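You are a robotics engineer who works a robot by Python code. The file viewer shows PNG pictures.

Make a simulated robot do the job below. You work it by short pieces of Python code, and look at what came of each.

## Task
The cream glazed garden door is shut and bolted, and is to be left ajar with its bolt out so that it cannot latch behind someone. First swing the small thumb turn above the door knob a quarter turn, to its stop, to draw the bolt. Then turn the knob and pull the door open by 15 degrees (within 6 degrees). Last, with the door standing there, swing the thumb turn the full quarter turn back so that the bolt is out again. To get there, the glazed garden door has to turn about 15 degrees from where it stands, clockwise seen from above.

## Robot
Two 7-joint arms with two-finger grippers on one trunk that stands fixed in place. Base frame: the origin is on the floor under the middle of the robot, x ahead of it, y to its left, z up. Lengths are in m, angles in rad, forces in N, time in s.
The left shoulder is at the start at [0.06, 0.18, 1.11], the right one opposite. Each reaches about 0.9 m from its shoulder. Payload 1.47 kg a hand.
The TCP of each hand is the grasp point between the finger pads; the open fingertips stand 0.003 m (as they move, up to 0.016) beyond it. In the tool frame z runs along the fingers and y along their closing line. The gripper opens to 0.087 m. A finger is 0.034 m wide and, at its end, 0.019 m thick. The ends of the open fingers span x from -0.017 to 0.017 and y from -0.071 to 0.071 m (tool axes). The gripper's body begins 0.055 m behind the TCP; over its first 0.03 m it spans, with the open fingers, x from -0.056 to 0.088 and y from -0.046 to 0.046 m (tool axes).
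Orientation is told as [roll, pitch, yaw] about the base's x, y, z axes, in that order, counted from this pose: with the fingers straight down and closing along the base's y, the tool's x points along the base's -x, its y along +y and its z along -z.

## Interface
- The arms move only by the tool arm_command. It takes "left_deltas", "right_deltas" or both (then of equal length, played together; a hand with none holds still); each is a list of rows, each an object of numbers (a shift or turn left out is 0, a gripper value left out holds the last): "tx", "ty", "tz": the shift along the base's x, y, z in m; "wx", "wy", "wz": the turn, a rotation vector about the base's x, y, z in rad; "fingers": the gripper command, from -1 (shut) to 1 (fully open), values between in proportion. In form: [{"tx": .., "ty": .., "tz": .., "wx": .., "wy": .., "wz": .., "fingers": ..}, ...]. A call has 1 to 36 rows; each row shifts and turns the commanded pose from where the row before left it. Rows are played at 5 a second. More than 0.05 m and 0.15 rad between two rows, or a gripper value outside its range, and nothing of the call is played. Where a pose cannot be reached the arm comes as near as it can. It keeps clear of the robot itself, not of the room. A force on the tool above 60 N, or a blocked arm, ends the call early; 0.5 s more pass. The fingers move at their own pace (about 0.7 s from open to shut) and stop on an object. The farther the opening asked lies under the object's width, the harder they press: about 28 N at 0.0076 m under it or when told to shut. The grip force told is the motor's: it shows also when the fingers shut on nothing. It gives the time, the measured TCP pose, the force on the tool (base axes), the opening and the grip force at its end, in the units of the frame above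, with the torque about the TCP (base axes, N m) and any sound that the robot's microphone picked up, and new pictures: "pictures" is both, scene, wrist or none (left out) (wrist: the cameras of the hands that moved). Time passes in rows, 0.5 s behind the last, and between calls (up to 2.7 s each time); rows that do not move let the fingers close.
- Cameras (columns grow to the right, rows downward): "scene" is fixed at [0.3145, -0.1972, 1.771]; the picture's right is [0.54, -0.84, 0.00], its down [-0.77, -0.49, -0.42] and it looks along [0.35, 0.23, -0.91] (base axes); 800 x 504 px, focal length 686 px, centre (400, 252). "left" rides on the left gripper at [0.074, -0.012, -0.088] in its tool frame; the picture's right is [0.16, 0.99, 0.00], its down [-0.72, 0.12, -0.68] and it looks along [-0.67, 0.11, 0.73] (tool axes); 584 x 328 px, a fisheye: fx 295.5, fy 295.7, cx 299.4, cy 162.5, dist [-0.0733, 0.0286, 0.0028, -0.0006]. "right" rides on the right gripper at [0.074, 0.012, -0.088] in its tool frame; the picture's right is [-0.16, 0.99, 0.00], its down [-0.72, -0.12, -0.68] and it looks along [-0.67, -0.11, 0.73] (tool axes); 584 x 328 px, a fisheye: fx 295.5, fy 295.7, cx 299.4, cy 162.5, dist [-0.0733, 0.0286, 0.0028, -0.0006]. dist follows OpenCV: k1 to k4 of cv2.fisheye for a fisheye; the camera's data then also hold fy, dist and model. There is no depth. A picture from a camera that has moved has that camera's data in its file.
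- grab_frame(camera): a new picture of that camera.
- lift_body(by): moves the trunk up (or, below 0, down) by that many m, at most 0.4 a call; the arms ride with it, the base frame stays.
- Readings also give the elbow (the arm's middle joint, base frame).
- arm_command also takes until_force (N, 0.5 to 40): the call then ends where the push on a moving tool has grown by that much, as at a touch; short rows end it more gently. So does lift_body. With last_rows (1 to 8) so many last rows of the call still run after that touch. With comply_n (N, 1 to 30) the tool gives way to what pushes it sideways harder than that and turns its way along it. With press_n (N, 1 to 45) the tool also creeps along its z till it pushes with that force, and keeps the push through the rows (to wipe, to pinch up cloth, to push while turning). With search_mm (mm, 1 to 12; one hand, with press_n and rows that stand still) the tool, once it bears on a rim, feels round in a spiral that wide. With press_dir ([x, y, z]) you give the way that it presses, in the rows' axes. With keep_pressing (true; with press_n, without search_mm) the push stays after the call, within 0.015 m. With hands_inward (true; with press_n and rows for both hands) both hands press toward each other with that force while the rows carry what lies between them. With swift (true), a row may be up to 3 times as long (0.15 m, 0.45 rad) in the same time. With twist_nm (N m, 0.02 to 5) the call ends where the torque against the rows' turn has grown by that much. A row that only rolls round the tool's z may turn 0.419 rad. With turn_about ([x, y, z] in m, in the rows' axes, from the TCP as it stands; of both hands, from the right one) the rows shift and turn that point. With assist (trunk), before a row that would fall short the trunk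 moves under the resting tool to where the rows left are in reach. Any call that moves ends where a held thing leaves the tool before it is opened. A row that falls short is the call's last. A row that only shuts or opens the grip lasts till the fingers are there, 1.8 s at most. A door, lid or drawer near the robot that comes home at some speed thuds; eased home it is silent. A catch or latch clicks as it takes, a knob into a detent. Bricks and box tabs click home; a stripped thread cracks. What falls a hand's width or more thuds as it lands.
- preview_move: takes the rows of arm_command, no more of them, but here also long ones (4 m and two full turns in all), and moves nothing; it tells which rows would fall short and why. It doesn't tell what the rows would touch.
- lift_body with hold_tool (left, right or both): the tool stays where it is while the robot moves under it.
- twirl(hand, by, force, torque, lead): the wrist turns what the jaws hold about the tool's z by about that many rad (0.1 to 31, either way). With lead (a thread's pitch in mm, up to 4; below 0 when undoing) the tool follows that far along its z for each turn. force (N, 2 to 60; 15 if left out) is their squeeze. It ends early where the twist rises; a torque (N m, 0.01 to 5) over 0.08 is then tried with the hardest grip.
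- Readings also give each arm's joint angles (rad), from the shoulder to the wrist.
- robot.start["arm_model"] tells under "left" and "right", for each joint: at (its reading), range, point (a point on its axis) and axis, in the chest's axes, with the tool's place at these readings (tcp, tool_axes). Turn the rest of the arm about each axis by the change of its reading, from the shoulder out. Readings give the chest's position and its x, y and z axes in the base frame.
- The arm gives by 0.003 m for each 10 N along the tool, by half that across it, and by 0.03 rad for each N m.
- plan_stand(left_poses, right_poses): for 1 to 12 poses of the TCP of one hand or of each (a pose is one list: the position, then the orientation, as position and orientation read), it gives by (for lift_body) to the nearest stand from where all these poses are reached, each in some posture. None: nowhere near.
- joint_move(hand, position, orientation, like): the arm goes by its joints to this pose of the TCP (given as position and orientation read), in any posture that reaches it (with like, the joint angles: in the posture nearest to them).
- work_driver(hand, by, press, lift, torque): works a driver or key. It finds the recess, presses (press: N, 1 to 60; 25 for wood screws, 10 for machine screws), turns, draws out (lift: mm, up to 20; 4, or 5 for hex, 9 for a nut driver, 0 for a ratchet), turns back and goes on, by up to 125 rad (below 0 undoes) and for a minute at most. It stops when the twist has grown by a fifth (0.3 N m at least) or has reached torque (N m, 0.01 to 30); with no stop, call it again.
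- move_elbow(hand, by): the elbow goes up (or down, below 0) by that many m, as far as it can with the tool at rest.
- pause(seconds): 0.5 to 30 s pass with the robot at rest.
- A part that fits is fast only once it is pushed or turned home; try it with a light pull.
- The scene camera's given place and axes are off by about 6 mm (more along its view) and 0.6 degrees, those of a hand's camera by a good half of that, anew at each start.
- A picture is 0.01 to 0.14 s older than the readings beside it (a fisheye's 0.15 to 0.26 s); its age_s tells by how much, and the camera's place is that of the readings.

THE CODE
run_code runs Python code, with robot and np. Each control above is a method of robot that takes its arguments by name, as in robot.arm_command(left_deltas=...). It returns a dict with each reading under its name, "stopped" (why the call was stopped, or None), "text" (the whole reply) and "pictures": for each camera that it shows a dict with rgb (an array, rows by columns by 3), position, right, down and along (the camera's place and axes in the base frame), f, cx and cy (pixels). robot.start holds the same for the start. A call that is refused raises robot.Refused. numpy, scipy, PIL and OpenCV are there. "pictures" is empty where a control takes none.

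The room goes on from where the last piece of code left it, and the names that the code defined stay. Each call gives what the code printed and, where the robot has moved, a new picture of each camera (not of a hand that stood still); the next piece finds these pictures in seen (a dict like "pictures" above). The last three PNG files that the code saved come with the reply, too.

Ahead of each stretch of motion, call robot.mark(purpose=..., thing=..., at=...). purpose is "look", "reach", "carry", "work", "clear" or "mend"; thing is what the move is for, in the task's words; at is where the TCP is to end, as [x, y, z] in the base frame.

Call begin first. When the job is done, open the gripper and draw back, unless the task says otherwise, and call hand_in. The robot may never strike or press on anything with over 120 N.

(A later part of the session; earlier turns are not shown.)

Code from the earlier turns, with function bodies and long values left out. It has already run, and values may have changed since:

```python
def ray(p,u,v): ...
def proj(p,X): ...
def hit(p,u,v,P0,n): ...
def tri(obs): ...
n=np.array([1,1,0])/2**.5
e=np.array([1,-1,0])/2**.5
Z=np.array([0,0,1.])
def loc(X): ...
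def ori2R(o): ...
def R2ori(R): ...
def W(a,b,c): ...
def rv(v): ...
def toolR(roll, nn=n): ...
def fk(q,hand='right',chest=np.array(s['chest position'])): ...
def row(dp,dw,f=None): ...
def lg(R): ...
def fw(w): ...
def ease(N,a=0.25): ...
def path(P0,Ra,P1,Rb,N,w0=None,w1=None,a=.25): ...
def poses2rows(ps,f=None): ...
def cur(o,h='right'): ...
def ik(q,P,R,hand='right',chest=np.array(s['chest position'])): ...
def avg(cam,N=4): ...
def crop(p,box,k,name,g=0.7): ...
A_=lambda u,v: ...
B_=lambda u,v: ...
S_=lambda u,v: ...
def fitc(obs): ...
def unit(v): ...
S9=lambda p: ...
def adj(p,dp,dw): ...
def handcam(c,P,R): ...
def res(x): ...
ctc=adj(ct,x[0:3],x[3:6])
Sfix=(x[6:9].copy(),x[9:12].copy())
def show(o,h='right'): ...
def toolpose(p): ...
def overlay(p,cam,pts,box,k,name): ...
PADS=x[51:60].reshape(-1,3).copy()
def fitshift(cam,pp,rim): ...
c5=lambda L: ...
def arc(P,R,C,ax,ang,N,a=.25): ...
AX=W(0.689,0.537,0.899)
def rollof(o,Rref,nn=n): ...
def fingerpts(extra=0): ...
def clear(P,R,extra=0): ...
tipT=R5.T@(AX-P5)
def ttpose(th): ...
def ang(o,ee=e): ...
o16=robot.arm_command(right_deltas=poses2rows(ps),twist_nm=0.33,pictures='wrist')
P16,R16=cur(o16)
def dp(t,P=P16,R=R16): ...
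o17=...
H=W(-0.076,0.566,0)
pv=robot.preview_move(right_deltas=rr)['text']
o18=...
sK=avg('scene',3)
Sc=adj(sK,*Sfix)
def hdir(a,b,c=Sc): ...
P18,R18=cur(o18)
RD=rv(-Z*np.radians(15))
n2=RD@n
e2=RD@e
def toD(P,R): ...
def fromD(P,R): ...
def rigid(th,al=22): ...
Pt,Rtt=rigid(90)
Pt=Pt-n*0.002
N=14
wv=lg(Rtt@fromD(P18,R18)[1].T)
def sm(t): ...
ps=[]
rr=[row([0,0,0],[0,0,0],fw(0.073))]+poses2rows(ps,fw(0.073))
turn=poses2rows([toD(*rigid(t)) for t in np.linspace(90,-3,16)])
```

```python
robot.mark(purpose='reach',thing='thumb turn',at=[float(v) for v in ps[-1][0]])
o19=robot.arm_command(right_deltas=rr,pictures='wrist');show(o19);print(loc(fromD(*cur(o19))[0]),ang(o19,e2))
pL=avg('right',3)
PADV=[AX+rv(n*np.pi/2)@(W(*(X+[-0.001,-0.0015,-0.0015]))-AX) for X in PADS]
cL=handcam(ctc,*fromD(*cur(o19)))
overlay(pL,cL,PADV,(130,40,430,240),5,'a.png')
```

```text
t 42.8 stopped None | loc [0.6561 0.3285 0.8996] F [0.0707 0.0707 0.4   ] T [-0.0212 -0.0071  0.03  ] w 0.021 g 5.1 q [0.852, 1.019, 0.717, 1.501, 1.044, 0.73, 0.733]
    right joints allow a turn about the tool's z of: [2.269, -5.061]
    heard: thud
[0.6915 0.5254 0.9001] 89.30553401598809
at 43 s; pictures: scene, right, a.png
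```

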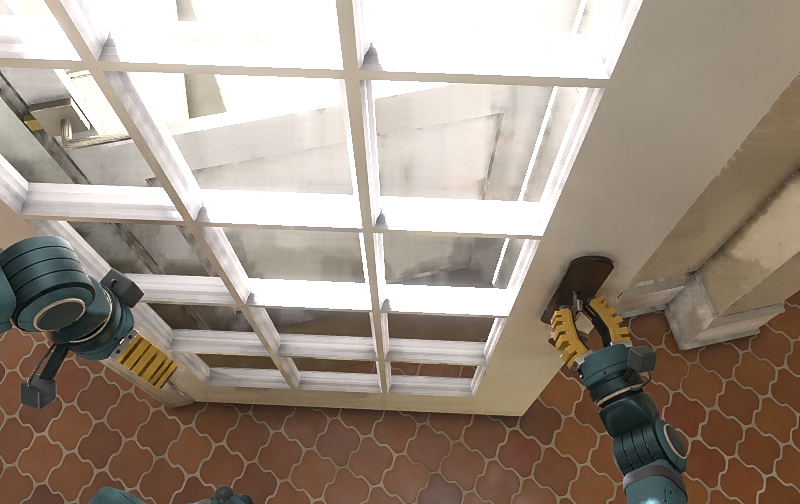

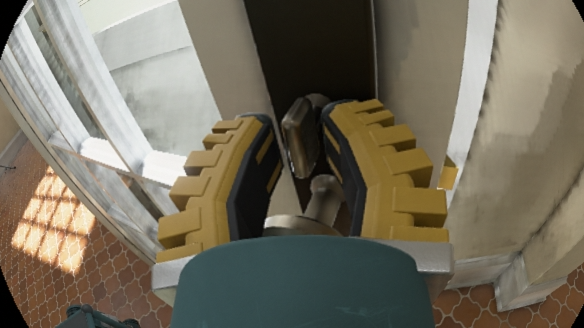

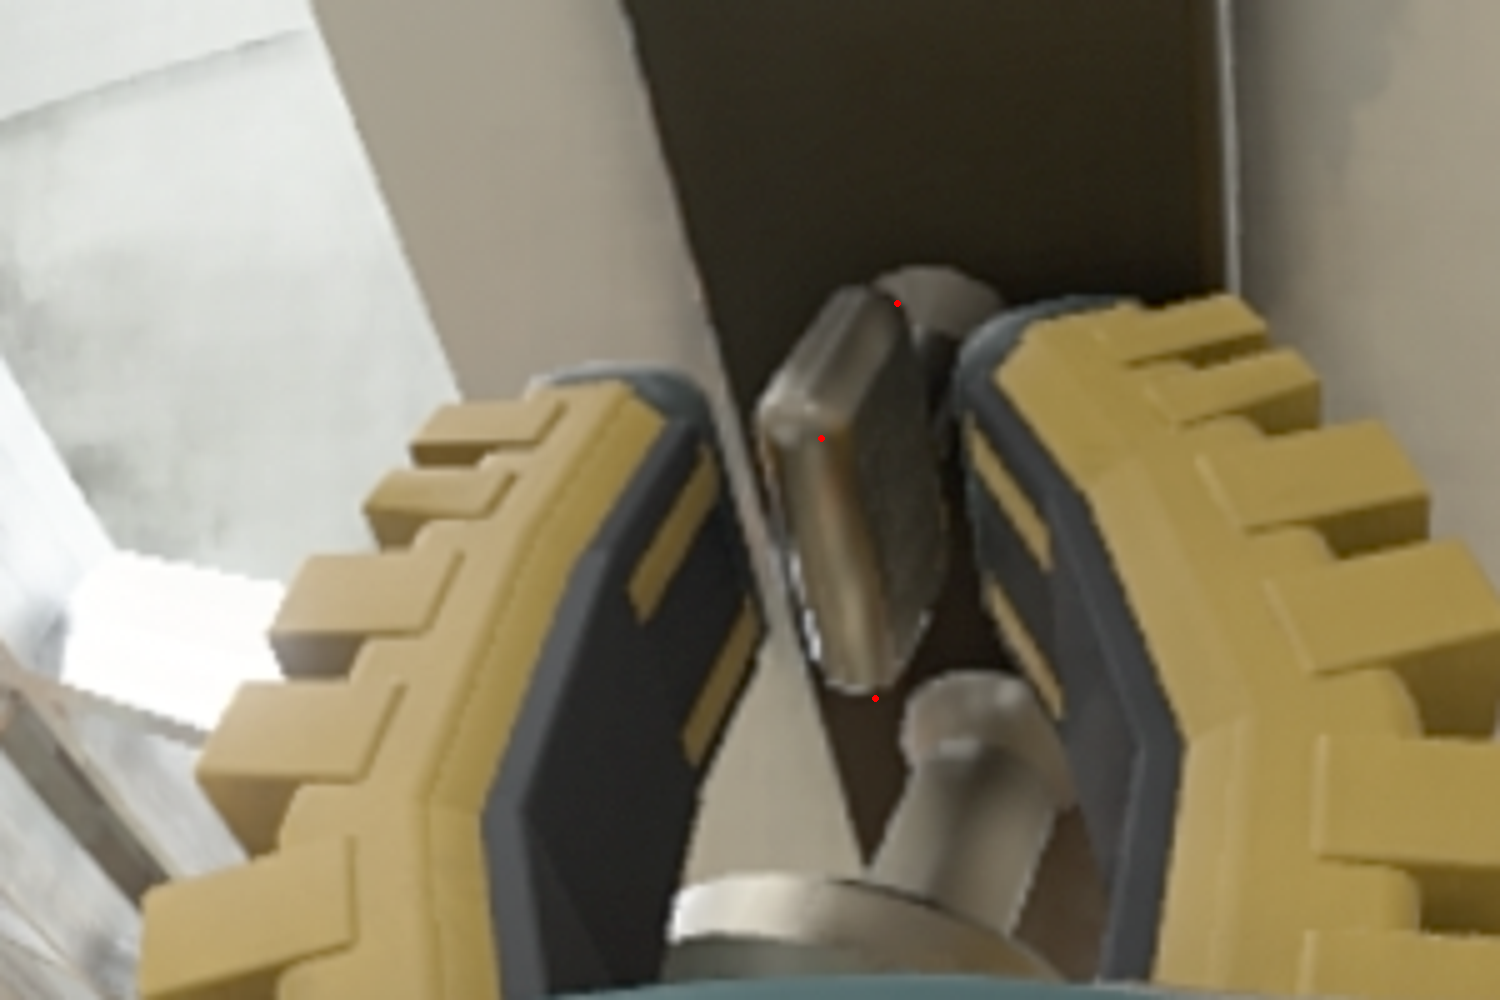

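```python
d=n2*0.0015-e2*0.0005+Z*0.0006
o20=robot.arm_command(right_deltas=[row(d,[0,0,0],-1),row([0,0,0],[0,0,0],-1),row([0,0,0],[0,0,0],-1)],pictures='wrist');show(o20);print(loc(fromD(*cur(o20))[0]),ang(o20,e2))
pM=avg('right',3);crop(pM,(130,40,430,240),5,'a.png')
```

```text
t 43.6 stopped None | loc [0.6565 0.3287 0.9009] F [ 0.5657 -0.5657 -0.2   ] T [-0.0283  0.0141 -0.28  ] w 0.0027 g 29.0 q [0.855, 1.019, 0.724, 1.506, 1.052, 0.719, 0.724]
    right joints allow a turn about the tool's z of: [2.269, -5.061]
[0.692  0.5257 0.9014] 89.33733933049533
at 44 s; pictures: scene, right, a.png
```

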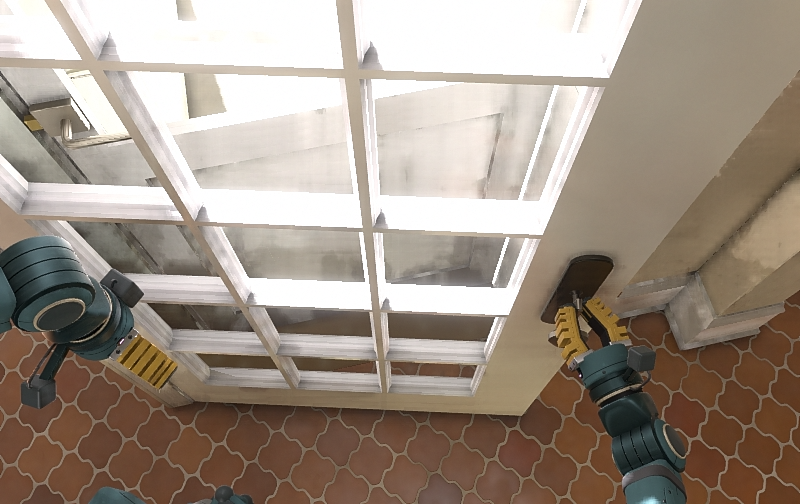

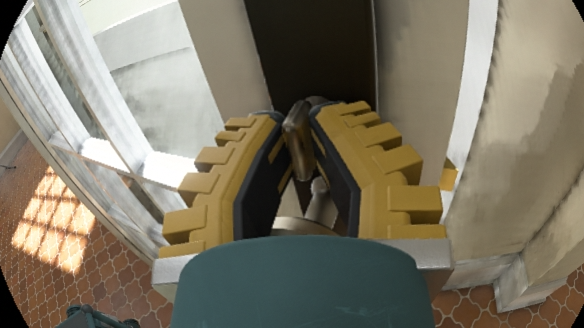

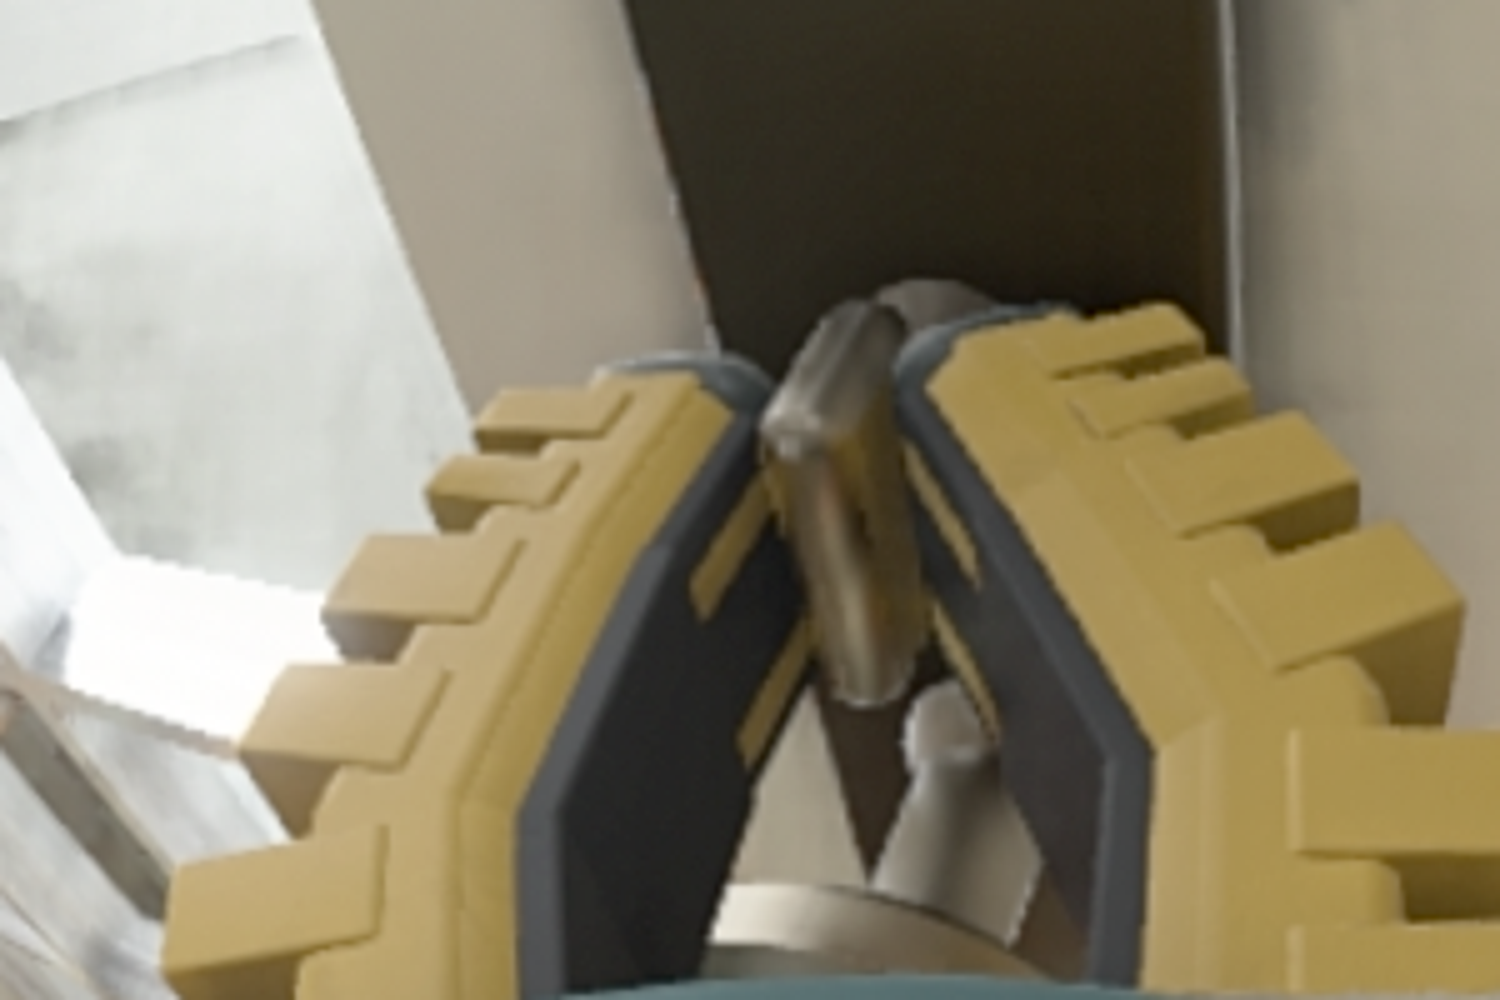

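```python
P,R=cur(o20)
AX2=P+R@np.array([-0.0007,0.0002,0.0113]);print(AX2,toD(AX,R)[0])
ths=[0,2,6,12,19,26,33,40,47,54,61,68,74,79,83,86,88.5,90.5,92,93.5,95]
ps=[(AX2+rv(-n2*np.radians(t))@(P-AX2),rv(-n2*np.radians(t))@R) for t in ths]
robot.mark(purpose='work',thing='thumb turn',at=[float(v) for v in ps[-4][0]])
o21=robot.arm_command(right_deltas=poses2rows(ps),twist_nm=0.38,pictures='wrist');show(o21);print(loc(fromD(*cur(o21))[0]),ang(o21,e2))
pN=avg('right',3);crop(pN,(130,40,430,240),5,'a.png')
sN_=avg('scene',3);crop(sN_,(510,240,660,390),7,'b.png')
```

```text
[ 0.7039 -0.2231  0.8996] [ 0.705  -0.2236  0.8985]
t 47.9 stopped stopped in row 20 (right hand): the torque grew by the amount asked; the commanded pose is now the measured one | loc [0.653  0.3287 0.902 ] F [ 2.192  -0.0707 -1.2   ] T [0.3606 0.2192 0.04  ] w 0.0023 g 29.3 q [1.03, 1.072, 1.141, 1.81, 0.553, -0.223, -0.374]
    right joints allow a turn about the tool's z of: [4.712, -4.887]
    stopped in row 20 (right hand): the torque grew by the amount asked; the commanded pose is now the measured one
[0.6886 0.5248 0.9025] -1.3200066892733062
at 48 s; pictures: scene, right, a.png, b.png
```

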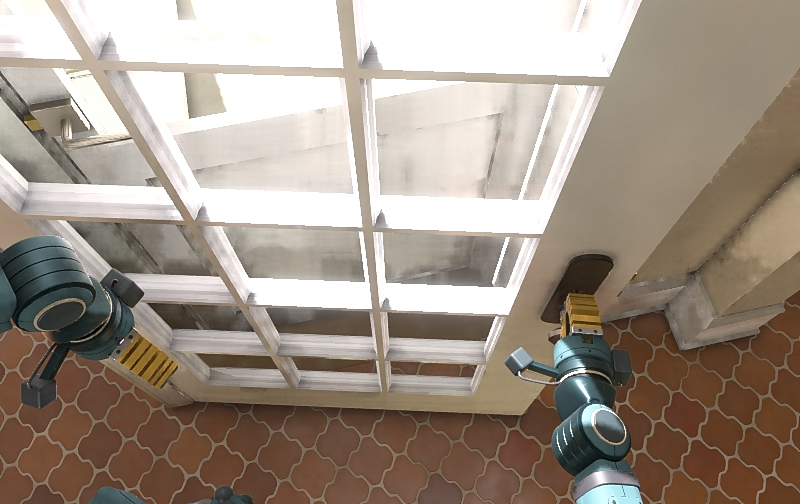

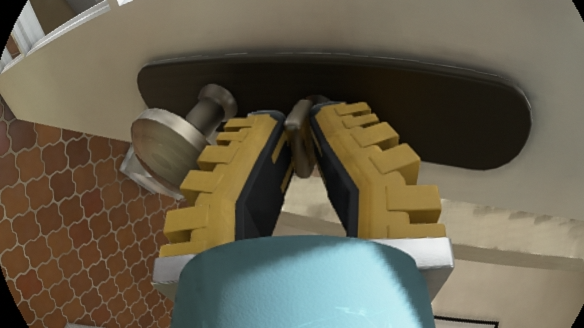

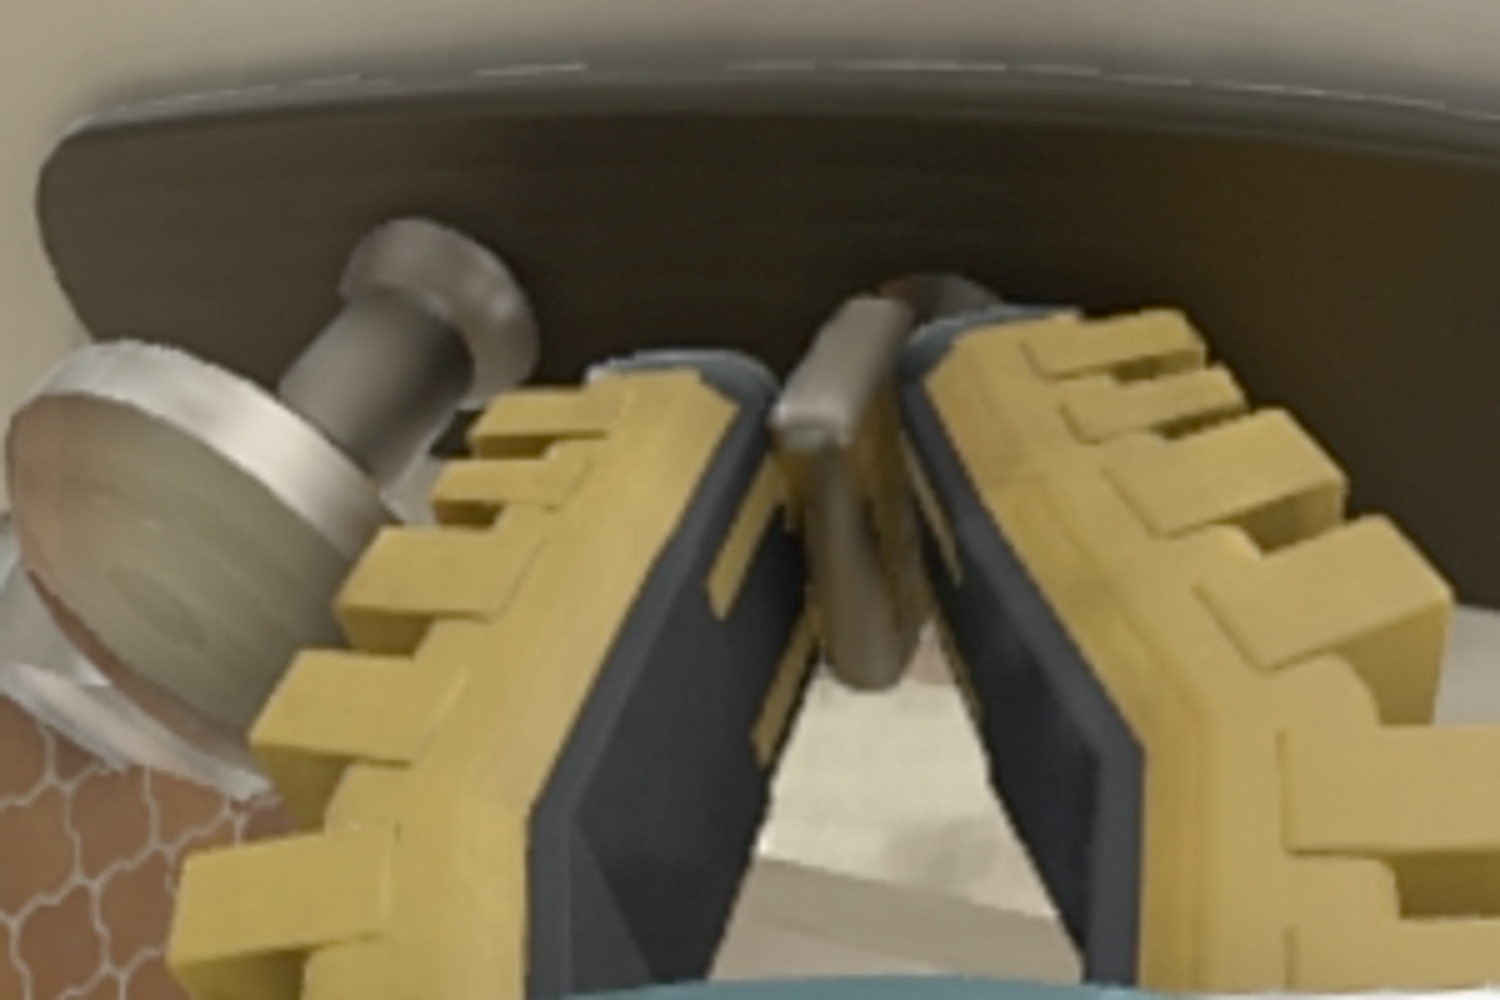

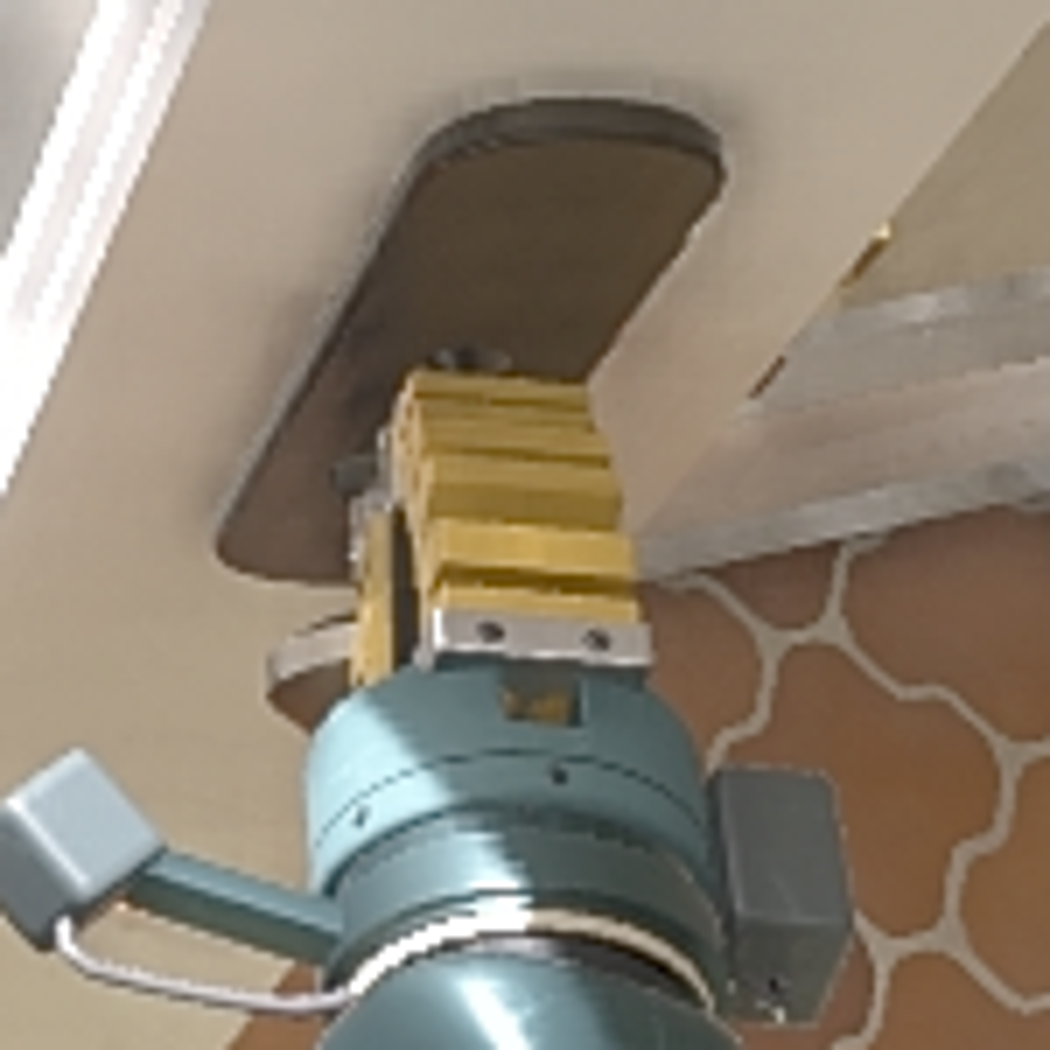

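```python
P,R=cur(o21)
steps=[.003,.007,.011,.014,.016,.017,.017,.015,.012,.008,.004]
ups=[0,0,0,.001,.003,.005,.006,.005,.004,.003,.001]
ws=[.016,.016,.016,.016,.016,.016,.035,.06,.087,.087,.087]
rr=[row([0,0,0],[0,0,0],fw(.016))]*2+[row(-n2*a+Z*b,[0,0,0],fw(w)) for a,b,w in zip(steps,ups,ws)]
pv=robot.preview_move(right_deltas=rr)['text'];print(pv)
robot.mark(purpose='clear',thing='thumb turn',at=[float(v) for v in P-n2*sum(steps)+Z*sum(ups)])
if pv.startswith('every'):
    o22=robot.arm_command(right_deltas=rr,pictures='wrist');show(o22)
    pO=avg('right',3);sO=avg('scene',4)
    crop(pO,(170,0,450,140),5,'a.png');crop(sO,(510,240,660,390),7,'b.png')
```

```text
every row is in reach
t 52.0 stopped None | loc [0.6207 0.2092 0.9307] F [-0.1414  0.2828 -0.3   ] T [ 0.0141  0.0283 -0.02  ] w 0.0866 g 0.1 q [1.412, 0.918, 1.311, 2.107, 0.513, -0.157, -0.325]
    right joints allow a turn about the tool's z of: [4.712, -4.712]
at 52 s; pictures: scene, right, a.png, b.png
```

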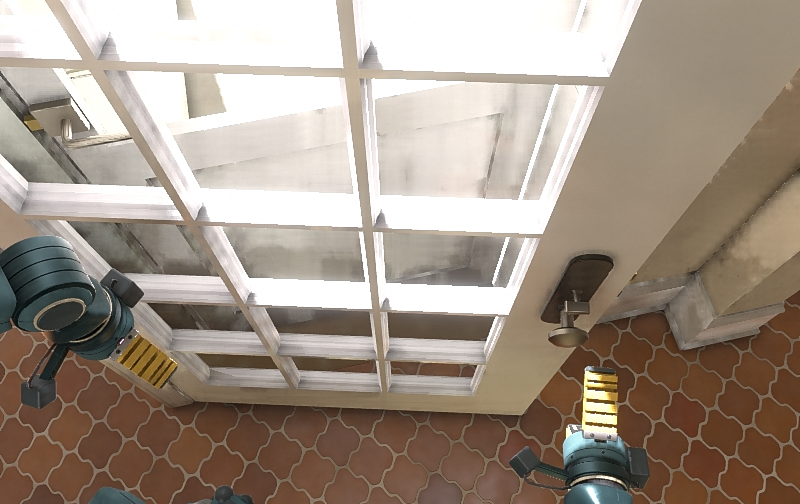

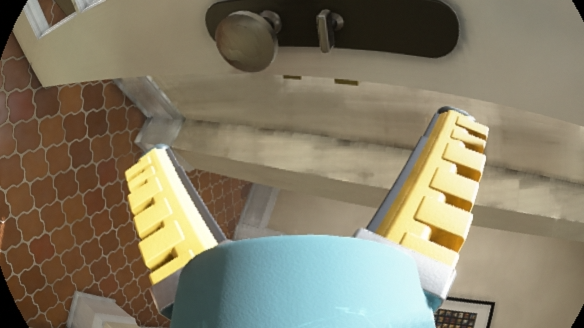

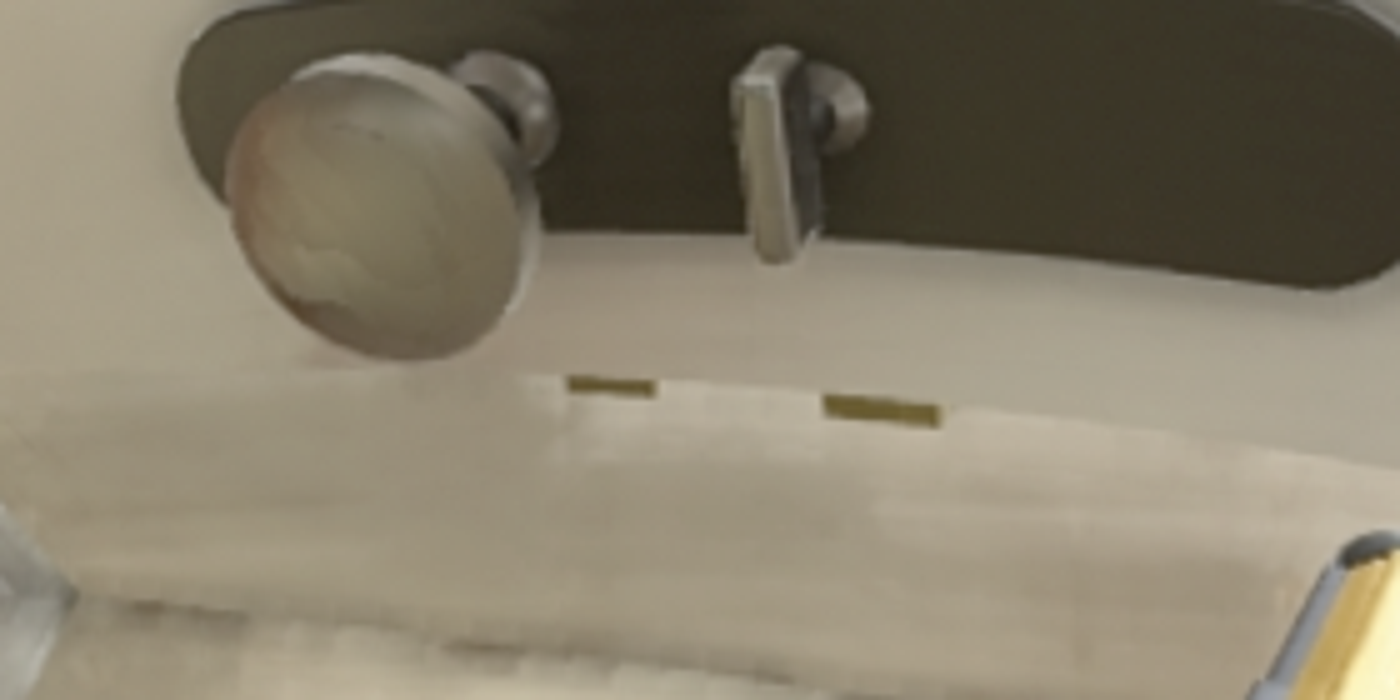

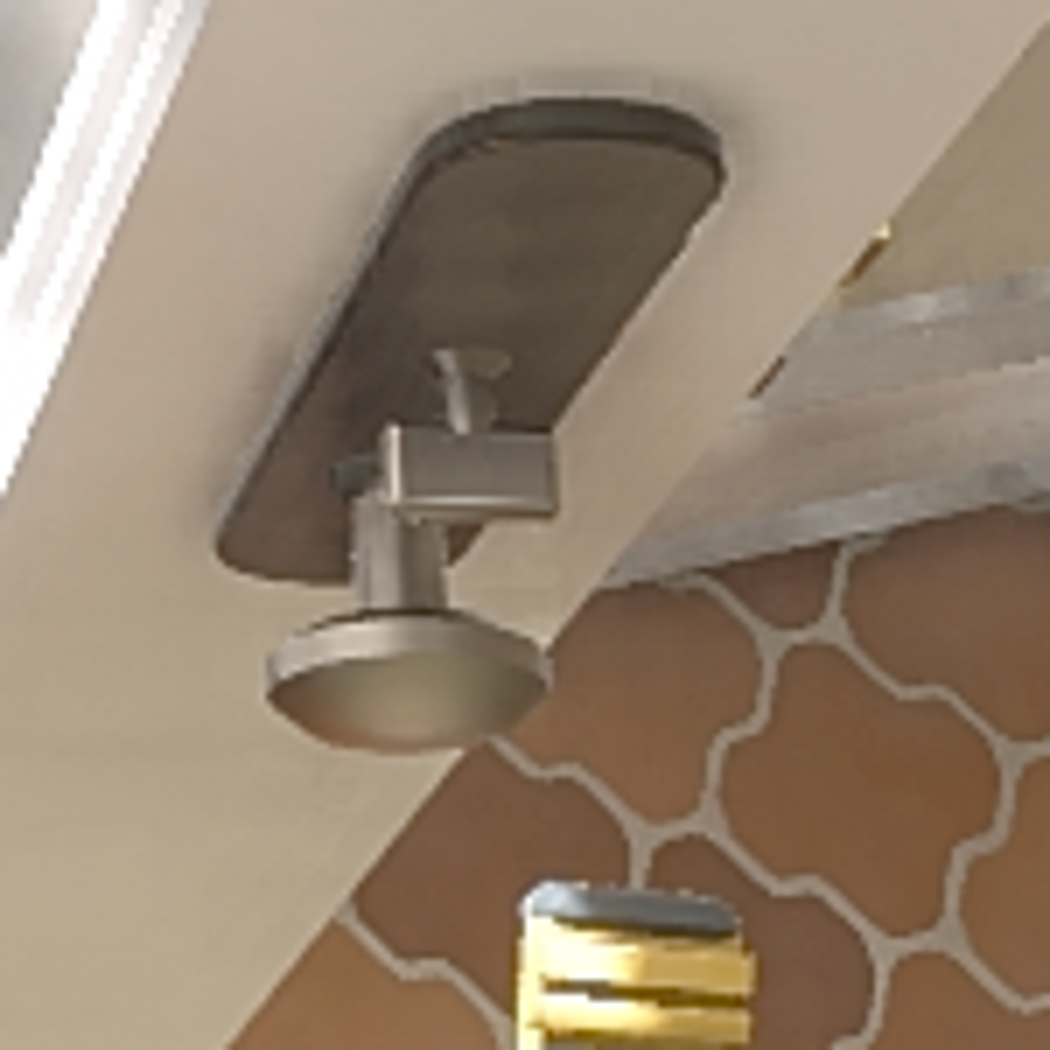

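```python
print('door',hdir((192.5,401.5),(511,331.5))-hdir((195,401),(522,415)))
cO=handcam(ctc,*cur(o22));F=AX2-n2*0.007
a=hit(cO,170+757/5,82/5,F,n2);b=hit(cO,170+777/5,260/5,F,n2)
print('paddle',np.linalg.norm(b-a),np.degrees(np.arctan2((b-a)[2],(b-a)@e2)))
```

```text
door 15.17796667239201
paddle 0.031090702859924185 -0.7283580390161217
at 52 s; pictures: none, as the robot has not moved
```

Request:
hand_in()

```text
Handed in.
```

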